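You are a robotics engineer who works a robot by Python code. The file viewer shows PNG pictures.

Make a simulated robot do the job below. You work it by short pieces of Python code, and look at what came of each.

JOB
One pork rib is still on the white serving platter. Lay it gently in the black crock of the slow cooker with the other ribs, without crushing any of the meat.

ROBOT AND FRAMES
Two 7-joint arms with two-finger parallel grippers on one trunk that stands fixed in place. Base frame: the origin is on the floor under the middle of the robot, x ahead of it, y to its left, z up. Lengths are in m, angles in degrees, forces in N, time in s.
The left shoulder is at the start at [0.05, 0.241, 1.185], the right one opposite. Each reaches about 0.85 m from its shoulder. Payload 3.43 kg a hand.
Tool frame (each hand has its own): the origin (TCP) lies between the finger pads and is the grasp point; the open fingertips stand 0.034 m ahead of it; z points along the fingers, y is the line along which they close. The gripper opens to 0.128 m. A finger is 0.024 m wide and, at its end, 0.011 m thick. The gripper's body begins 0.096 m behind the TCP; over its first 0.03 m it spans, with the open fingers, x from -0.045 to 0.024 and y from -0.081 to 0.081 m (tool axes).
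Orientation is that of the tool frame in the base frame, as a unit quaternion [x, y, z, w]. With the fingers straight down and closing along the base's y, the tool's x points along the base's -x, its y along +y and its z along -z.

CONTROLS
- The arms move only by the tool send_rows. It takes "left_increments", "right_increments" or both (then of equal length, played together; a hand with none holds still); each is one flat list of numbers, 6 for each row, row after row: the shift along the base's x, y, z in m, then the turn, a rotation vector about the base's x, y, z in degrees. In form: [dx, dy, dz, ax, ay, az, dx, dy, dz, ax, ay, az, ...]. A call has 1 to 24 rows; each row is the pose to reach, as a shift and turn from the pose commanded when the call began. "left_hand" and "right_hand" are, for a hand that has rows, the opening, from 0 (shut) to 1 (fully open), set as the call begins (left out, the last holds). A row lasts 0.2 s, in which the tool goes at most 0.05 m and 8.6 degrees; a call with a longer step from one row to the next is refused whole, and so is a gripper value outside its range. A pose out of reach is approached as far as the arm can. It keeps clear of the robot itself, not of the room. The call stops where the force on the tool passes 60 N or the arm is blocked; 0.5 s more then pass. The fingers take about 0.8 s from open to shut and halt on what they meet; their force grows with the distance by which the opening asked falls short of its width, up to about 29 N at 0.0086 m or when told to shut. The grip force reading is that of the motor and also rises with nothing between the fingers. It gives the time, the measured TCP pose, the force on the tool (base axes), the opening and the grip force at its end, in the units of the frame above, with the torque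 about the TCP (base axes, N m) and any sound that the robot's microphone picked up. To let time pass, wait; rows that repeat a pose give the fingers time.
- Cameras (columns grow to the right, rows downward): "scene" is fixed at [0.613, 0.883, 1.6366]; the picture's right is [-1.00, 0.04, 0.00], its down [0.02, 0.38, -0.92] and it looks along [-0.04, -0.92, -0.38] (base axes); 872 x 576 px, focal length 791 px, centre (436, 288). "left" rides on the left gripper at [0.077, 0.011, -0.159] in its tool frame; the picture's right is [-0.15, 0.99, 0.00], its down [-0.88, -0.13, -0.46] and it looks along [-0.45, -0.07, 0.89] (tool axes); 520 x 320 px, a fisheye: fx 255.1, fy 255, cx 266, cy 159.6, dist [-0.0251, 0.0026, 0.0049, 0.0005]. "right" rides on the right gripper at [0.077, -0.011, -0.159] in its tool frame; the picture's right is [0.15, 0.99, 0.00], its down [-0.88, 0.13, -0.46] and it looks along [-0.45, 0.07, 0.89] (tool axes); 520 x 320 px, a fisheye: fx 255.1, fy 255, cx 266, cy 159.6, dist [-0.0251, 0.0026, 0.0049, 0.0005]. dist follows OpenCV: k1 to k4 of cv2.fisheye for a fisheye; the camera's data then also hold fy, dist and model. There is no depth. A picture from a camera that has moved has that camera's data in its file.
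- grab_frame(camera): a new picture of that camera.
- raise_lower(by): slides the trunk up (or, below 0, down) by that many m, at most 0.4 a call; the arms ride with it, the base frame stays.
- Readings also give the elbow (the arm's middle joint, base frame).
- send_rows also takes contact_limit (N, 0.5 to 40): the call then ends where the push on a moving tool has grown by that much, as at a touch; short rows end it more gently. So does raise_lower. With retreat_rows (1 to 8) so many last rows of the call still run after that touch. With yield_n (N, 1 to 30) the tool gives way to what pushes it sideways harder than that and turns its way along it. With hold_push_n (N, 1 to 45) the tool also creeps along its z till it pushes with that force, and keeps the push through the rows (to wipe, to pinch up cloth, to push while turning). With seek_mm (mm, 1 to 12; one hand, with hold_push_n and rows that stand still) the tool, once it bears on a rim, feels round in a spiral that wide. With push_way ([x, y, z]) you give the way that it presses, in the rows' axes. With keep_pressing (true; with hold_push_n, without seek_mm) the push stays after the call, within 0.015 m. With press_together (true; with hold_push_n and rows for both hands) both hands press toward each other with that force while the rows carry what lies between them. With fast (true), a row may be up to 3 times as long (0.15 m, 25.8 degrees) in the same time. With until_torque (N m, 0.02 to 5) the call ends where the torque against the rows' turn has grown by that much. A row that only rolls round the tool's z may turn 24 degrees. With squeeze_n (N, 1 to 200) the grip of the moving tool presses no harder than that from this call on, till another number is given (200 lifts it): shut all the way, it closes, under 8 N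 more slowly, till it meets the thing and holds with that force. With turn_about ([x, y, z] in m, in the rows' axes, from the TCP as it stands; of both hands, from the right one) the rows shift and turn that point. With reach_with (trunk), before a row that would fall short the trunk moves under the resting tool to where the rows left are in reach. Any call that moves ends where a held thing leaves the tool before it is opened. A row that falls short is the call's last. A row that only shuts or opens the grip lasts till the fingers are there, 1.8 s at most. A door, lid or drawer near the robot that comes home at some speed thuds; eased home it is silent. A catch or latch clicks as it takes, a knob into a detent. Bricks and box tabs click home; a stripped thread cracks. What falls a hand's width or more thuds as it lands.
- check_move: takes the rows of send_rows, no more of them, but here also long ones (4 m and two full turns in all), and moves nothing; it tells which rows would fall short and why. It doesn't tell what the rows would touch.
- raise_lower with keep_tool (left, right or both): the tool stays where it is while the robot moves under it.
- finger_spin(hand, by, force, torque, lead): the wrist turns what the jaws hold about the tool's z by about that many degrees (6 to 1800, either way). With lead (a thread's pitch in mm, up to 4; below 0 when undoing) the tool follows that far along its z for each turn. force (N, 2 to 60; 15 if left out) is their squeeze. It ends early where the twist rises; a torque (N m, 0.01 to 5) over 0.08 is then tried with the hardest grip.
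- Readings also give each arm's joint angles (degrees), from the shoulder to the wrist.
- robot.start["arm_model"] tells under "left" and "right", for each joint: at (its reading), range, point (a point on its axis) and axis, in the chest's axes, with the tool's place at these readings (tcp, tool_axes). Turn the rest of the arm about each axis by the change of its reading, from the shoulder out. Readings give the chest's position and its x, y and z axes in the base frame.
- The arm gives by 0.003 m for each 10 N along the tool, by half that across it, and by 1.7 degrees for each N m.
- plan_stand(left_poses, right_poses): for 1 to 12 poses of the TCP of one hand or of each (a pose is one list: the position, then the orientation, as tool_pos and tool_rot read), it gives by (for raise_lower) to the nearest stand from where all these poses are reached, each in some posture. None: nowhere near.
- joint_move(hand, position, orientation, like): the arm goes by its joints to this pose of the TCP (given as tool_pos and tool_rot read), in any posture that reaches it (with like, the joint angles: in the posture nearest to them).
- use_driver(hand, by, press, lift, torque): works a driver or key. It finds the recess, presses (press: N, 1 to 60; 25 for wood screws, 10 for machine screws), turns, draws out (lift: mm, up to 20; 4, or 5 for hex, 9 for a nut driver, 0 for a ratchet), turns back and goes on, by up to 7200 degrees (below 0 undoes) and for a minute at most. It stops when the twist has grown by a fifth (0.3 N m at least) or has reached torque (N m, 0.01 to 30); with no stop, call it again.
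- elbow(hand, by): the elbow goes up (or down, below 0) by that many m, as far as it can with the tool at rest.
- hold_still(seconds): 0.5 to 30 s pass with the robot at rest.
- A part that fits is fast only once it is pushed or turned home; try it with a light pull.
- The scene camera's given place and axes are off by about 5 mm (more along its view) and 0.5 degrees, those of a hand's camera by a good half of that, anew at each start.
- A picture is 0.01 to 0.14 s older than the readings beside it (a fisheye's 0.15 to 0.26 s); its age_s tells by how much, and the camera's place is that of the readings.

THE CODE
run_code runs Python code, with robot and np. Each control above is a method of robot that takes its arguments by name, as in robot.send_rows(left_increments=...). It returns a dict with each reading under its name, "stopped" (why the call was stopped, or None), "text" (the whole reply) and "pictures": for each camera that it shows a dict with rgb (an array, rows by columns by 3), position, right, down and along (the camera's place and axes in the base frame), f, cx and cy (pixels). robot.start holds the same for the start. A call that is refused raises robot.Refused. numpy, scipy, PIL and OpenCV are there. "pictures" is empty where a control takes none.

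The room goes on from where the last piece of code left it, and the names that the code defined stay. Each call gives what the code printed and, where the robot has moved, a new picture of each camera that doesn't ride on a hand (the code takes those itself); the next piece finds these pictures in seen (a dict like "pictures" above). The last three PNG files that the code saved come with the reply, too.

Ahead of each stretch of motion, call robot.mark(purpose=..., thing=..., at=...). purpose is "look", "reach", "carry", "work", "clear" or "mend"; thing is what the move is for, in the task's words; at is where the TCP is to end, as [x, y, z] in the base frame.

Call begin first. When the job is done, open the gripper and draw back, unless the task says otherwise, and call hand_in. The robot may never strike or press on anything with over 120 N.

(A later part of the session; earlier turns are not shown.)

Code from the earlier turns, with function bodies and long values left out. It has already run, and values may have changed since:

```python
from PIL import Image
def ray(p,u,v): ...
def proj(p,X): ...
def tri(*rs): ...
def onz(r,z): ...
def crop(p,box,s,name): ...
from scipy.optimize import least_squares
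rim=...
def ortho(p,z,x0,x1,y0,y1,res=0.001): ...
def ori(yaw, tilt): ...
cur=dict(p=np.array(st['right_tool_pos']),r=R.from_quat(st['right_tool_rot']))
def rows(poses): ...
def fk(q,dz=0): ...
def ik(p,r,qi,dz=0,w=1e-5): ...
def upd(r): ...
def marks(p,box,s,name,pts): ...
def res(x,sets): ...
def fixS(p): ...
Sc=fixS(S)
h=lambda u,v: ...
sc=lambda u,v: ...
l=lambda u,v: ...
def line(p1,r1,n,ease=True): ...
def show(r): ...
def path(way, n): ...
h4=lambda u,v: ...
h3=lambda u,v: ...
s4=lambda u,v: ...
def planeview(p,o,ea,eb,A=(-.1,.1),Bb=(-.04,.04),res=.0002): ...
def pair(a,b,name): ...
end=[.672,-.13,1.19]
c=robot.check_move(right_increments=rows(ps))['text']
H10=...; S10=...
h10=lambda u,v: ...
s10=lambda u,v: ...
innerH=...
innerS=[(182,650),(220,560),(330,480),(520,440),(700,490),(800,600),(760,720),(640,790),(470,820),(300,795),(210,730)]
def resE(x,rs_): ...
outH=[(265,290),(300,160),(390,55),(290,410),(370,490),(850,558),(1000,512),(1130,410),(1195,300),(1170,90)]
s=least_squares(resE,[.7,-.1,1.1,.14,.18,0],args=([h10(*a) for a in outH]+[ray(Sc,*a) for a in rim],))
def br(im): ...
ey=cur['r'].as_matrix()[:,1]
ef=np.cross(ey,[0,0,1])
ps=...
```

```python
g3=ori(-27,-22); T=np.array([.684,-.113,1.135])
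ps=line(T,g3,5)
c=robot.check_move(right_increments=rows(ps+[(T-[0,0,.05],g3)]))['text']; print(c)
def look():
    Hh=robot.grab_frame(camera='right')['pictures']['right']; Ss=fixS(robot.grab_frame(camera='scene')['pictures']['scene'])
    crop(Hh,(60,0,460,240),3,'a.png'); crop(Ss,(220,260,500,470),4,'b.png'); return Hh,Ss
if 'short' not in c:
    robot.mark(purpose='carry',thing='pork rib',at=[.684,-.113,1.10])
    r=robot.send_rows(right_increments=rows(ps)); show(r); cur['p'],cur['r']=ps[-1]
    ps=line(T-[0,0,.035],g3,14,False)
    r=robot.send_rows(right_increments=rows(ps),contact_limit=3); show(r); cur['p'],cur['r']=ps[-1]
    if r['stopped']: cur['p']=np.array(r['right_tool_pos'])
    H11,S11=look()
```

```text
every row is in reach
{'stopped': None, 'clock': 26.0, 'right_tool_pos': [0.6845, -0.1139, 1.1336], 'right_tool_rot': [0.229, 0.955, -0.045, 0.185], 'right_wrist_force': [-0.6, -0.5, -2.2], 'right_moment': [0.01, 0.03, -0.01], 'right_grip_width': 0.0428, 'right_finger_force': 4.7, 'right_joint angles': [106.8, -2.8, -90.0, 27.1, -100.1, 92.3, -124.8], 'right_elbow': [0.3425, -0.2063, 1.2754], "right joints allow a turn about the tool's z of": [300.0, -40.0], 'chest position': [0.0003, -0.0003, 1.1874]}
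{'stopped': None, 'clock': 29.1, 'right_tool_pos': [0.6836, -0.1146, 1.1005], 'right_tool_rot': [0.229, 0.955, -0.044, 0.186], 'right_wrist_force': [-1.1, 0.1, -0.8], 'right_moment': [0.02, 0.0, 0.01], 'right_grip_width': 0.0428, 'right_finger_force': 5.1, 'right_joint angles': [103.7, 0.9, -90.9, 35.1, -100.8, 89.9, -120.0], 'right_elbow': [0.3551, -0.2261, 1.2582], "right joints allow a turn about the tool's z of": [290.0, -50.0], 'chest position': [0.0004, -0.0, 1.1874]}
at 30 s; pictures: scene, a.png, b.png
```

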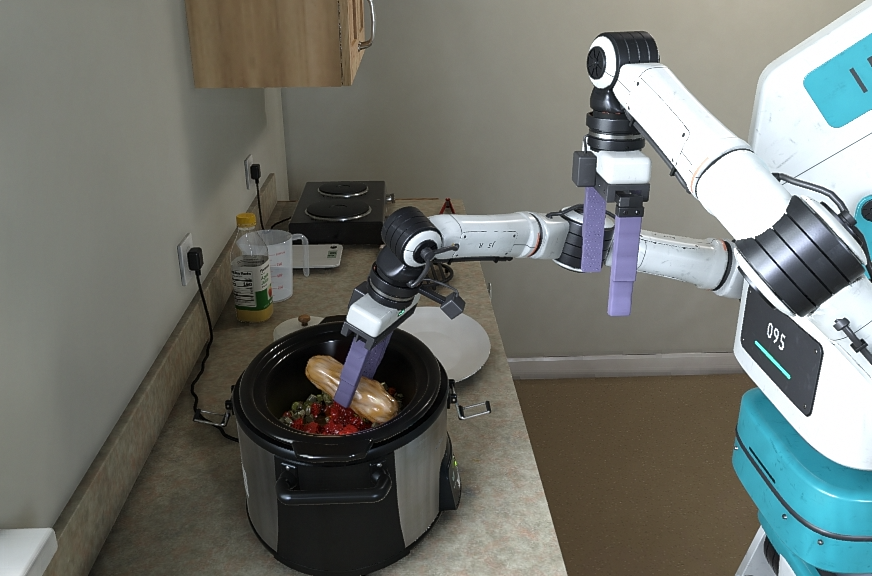

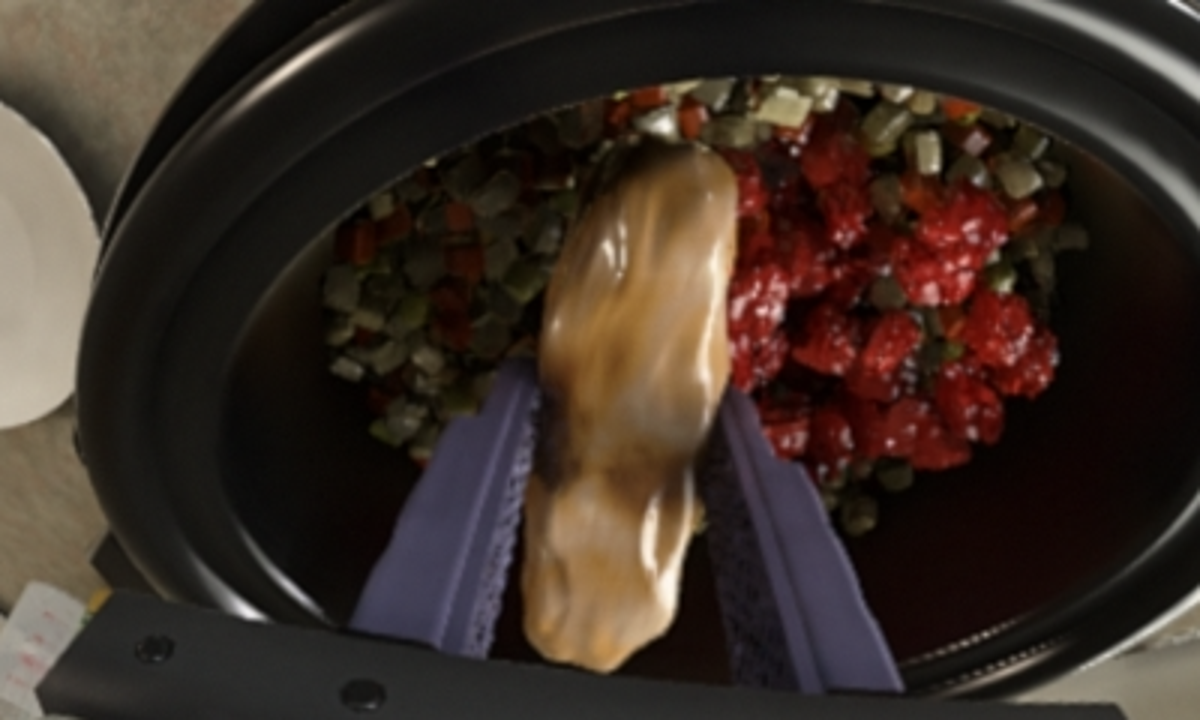

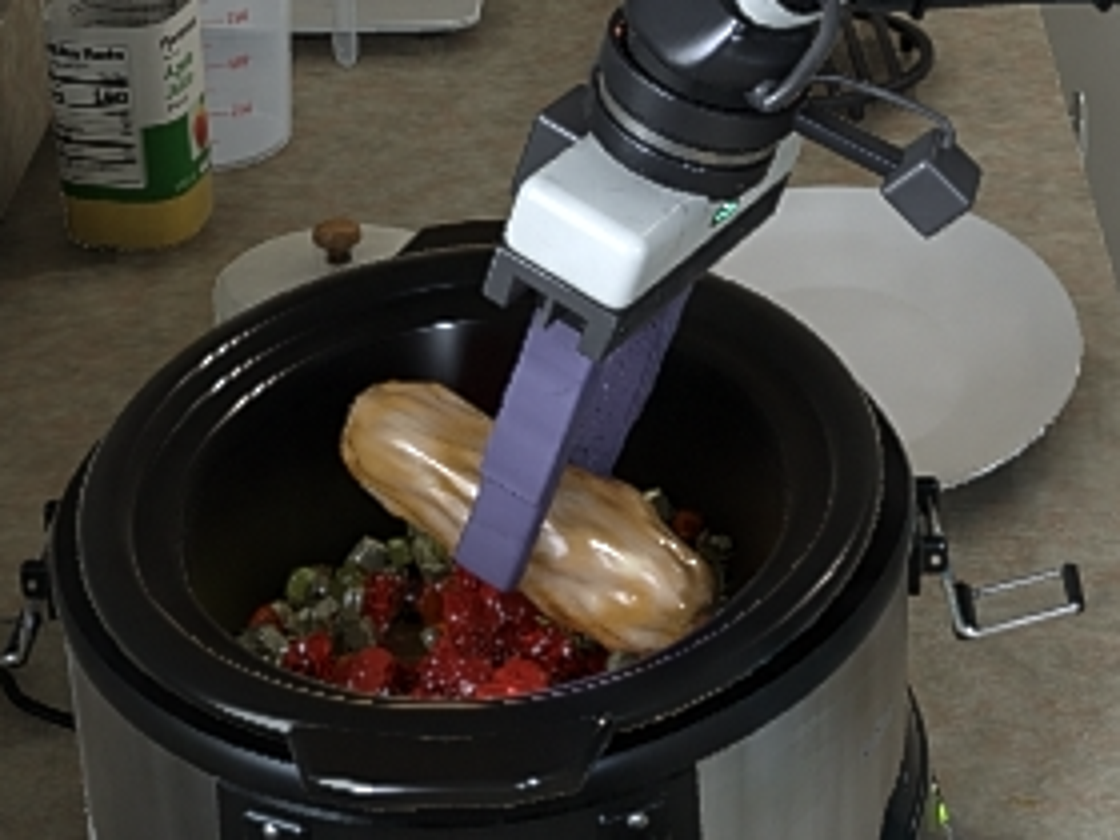

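```python
def down(dz,n,lim=3,still=3):
    tgt=cur['p']-[0,0,dz]
    robot.mark(purpose='carry',thing='pork rib',at=tgt.tolist())
    ps=line(tgt,g3,n,False); ps+= [ps[-1]]*still
    r=robot.send_rows(right_increments=rows(ps),contact_limit=lim); show(r); cur['p'],cur['r']=ps[-1]
    if r['stopped']: cur['p']=np.array(r['right_tool_pos'])
    return r
r=down(.025,10,3,2)
H12,S12=look()
```

```text
{'stopped': None, 'clock': 33.0, 'right_tool_pos': [0.6836, -0.1147, 1.0744], 'right_tool_rot': [0.229, 0.955, -0.044, 0.186], 'right_wrist_force': [-0.6, -0.2, -0.8], 'right_mean force': [0.33, -0.07, -1.12], 'right_moment': [-0.02, 0.08, 0.01], 'right_grip_width': 0.0428, 'right_finger_force': 4.7, 'right_joint angles': [101.5, 2.6, -91.7, 38.9, -101.5, 88.2, -117.5], 'right_elbow': [0.355, -0.2357, 1.2484], "right joints allow a turn about the tool's z of": [290.0, -50.0], 'chest position': [0.0002, -0.0, 1.1874]}
at 34 s; pictures: scene, a.png, b.png
```

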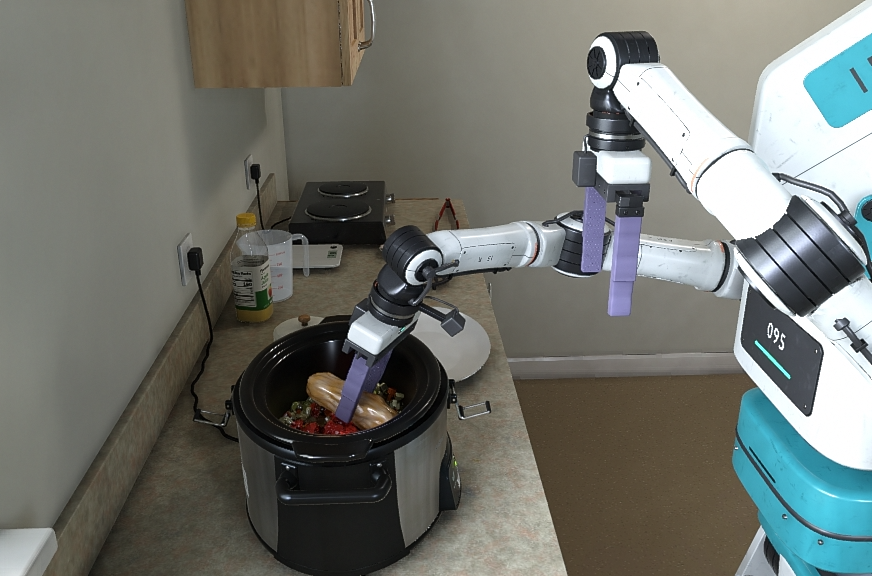

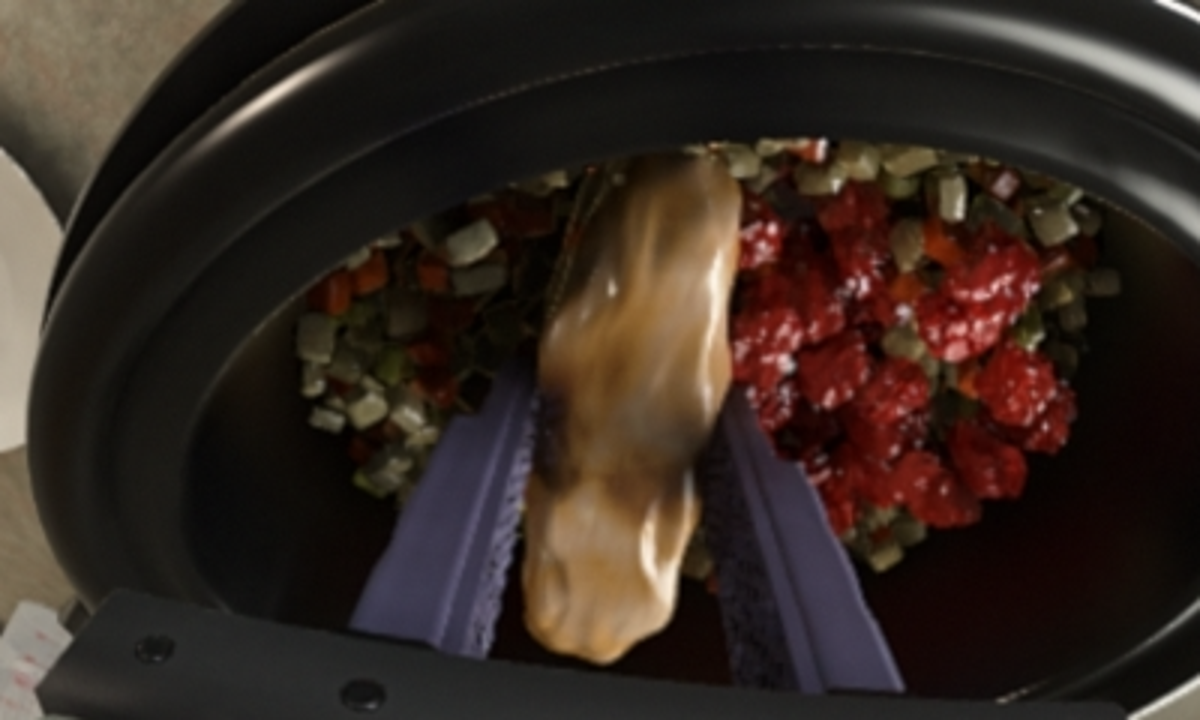

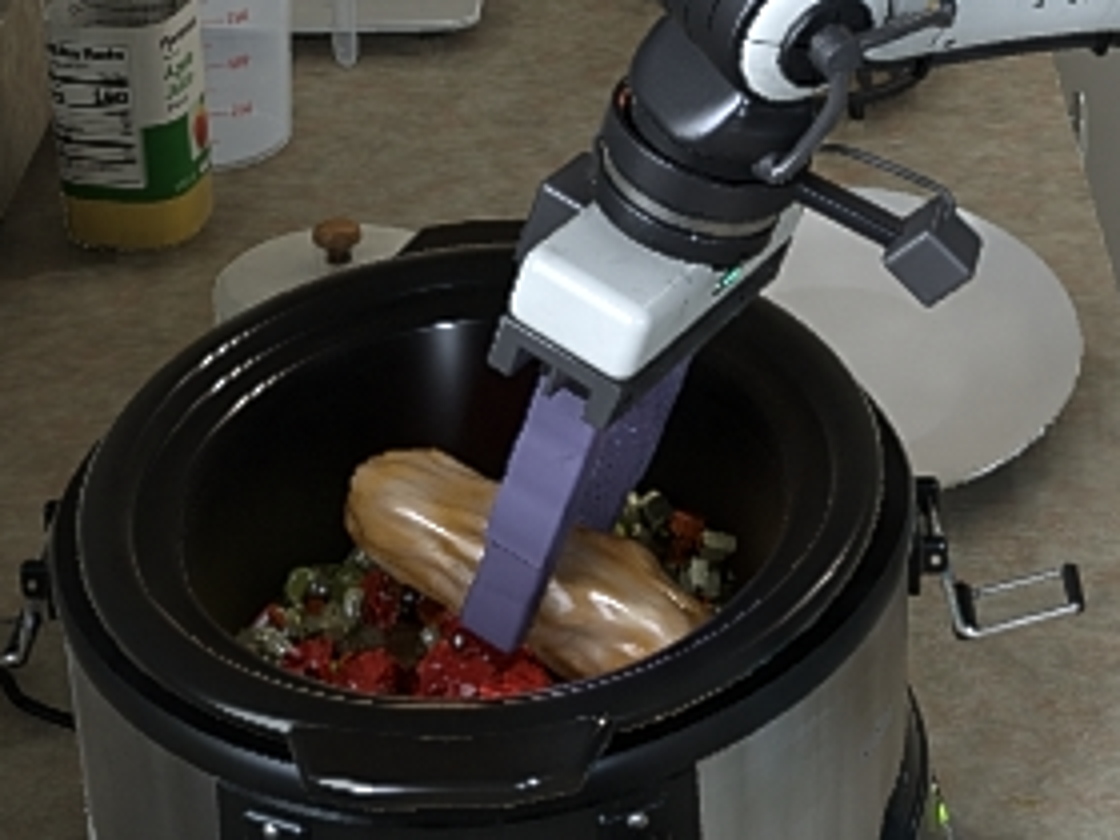

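```python
r=down(.014,7,3,3)
H13,S13=look()
```

```text
{'stopped': "stopped in row 9 (right hand): the force on the tool changed by as much as was asked; the commanded pose now lies on the row's line, as far along as the tool got", 'clock': 36.3, 'right_tool_pos': [0.6817, -0.1131, 1.0632], 'right_tool_rot': [0.228, 0.955, -0.045, 0.186], 'right_wrist_force': [0.0, 0.2, 1.0], 'right_mean force': [0.24, -0.49, 1.26], 'right_moment': [-0.02, 0.0, 0.05], 'right_grip_width': 0.0428, 'right_finger_force': 5.0, 'right_joint angles': [100.5, 3.2, -92.1, 40.5, -101.9, 87.3, -116.3], 'right_elbow': [0.3583, -0.2406, 1.244], "right joints allow a turn about the tool's z of": [290.0, -50.0], 'chest position': [0.0, -0.0, 1.1874]}
at 37 s; pictures: scene, a.png, b.png
```

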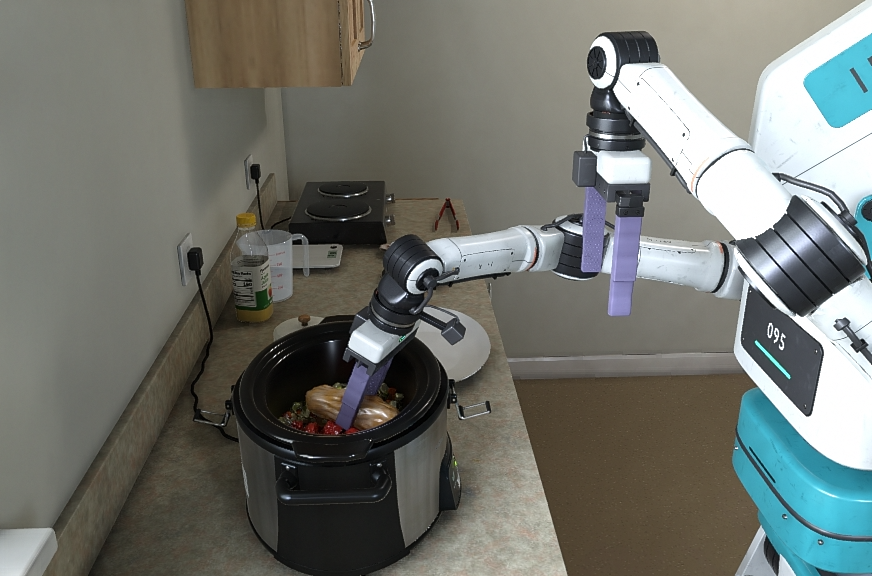

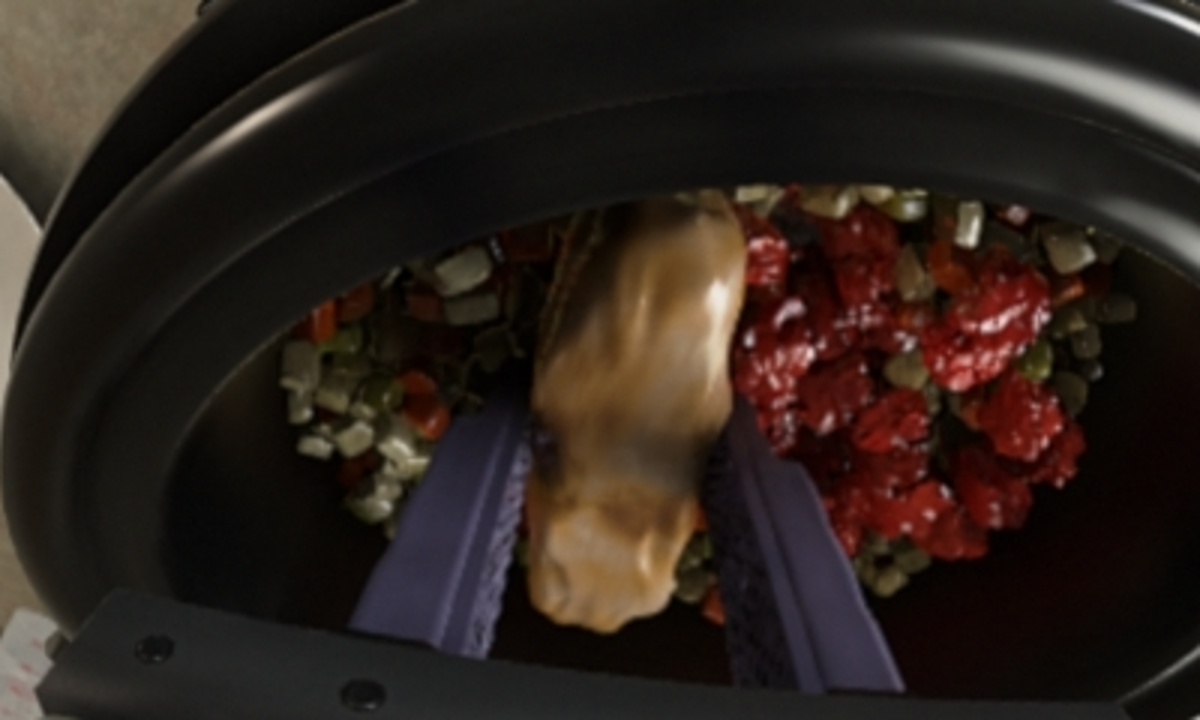

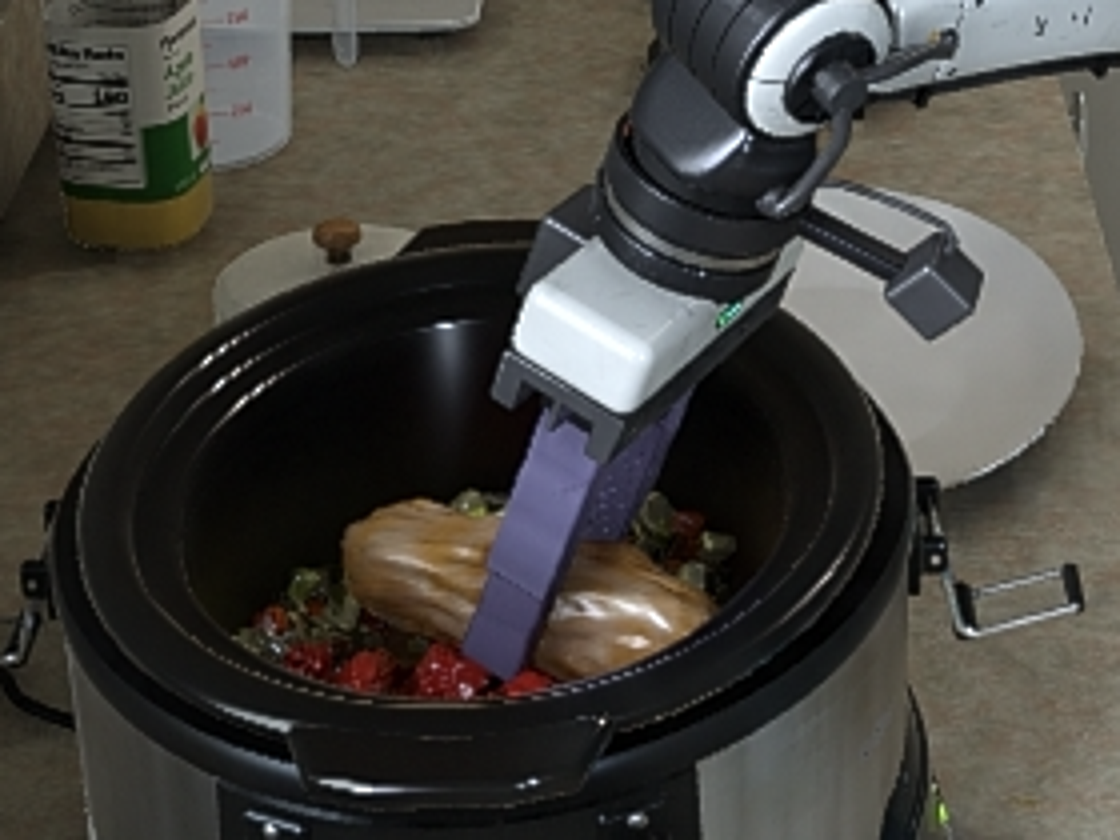

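```python
end=[.625,-.135,1.24]
ps=path([(cur['p'],-27,-22),(cur['p']+[-.015,.007,.065],-27,-22),(end,-27,-22)],9)
c=robot.check_move(right_increments=rows(ps))['text']; print(c)
if 'short' not in c:
    robot.mark(purpose='clear',thing='pork rib',at=end)
    r=robot.send_rows(right_increments=[0]*6,right_hand=0.48); show(r)
    r=robot.send_rows(right_increments=rows(ps)); show(r); print(r['text'][-300:]); cur['p'],cur['r']=ps[-1]
    H14,S14=look()
```

```text
every row is in reach
{'stopped': None, 'clock': 41.4, 'right_tool_pos': [0.6819, -0.1129, 1.0631], 'right_tool_rot': [0.228, 0.955, -0.044, 0.186], 'right_wrist_force': [-0.5, -0.1, 0.4], 'right_mean force': [-0.04, -0.17, -0.18], 'right_moment': [0.02, 0.01, -0.02], 'right_grip_width': 0.0618, 'right_finger_force': 0.1, 'right_joint angles': [100.4, 3.2, -92.1, 40.4, -101.9, 87.2, -116.3], 'right_elbow': [0.3573, -0.2393, 1.2409], "right joints allow a turn about the tool's z of": [290.0, -50.0], 'chest position': [0.0001, -0.0, 1.1874]}
{'stopped': None, 'clock': 43.9, 'right_tool_pos': [0.6256, -0.1335, 1.2389], 'right_tool_rot': [0.228, 0.955, -0.044, 0.186], 'right_wrist_force': [-0.6, 0.6, -0.5], 'right_moment': [-0.02, 0.01, 0.01], 'right_grip_width': 0.0618, 'right_finger_force': 0.0, 'right_joint angles': [117.5, 6.1, -86.9, 42.2, -95.9, 103.9, -119.9], 'right_elbow': [0.326, -0.2509, 1.3339], "right joints allow a turn about the tool's z of": [290.0, -50.0], 'chest position': [0.0002, -0.0, 1.1874]}
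5, 6.1, -86.9, 42.2, -95.9, 103.9, -119.9]
right_elbow: [0.326, -0.2509, 1.3339]
right joints allow a turn about the tool's z of: [290.0, -50.0]
trunk travel left (down, up): [-0.358, 0.043]
chest position: [0.0002, -0.0, 1.1874]
chest axes: [[1.0, 0.0, -0.0001], [0.0, 1.0, 0.0], [0.0001, 0.0, 1.0]]
at 45 s; pictures: scene, a.png, b.png
```

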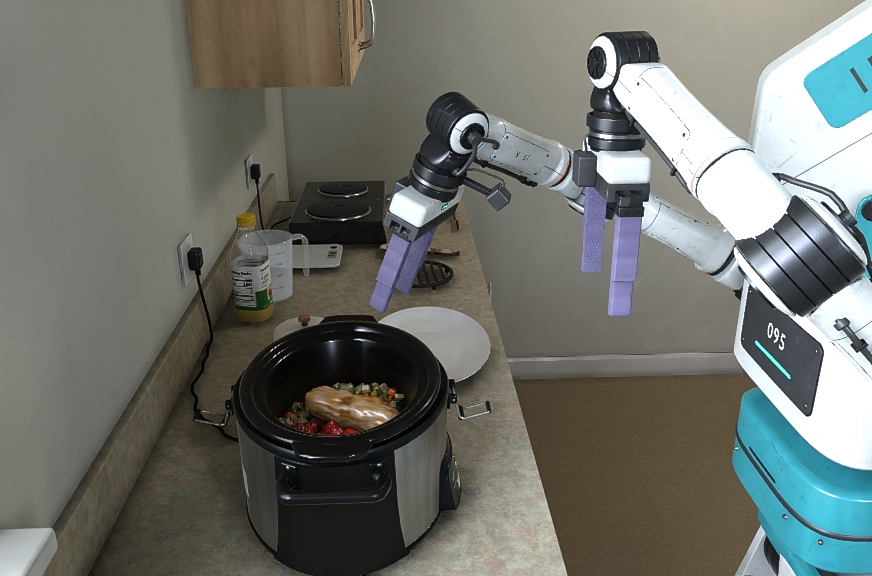

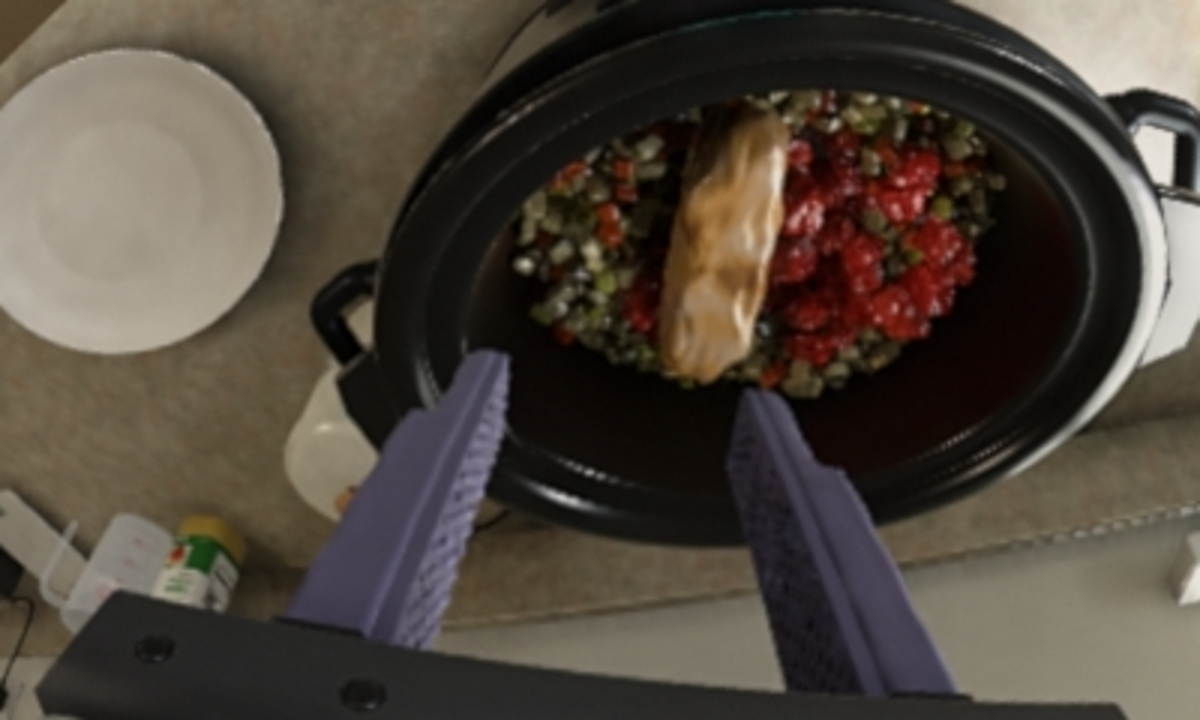

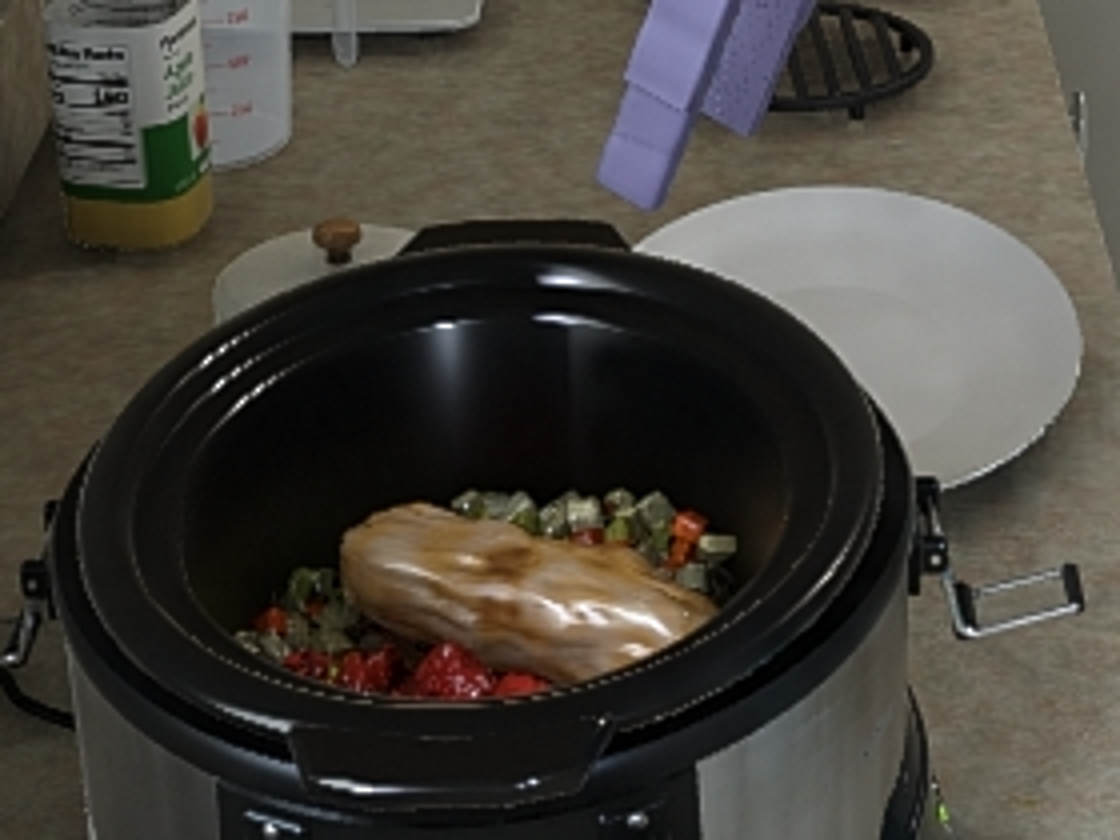

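Request:
hand_in()

```text
Handed in.
```

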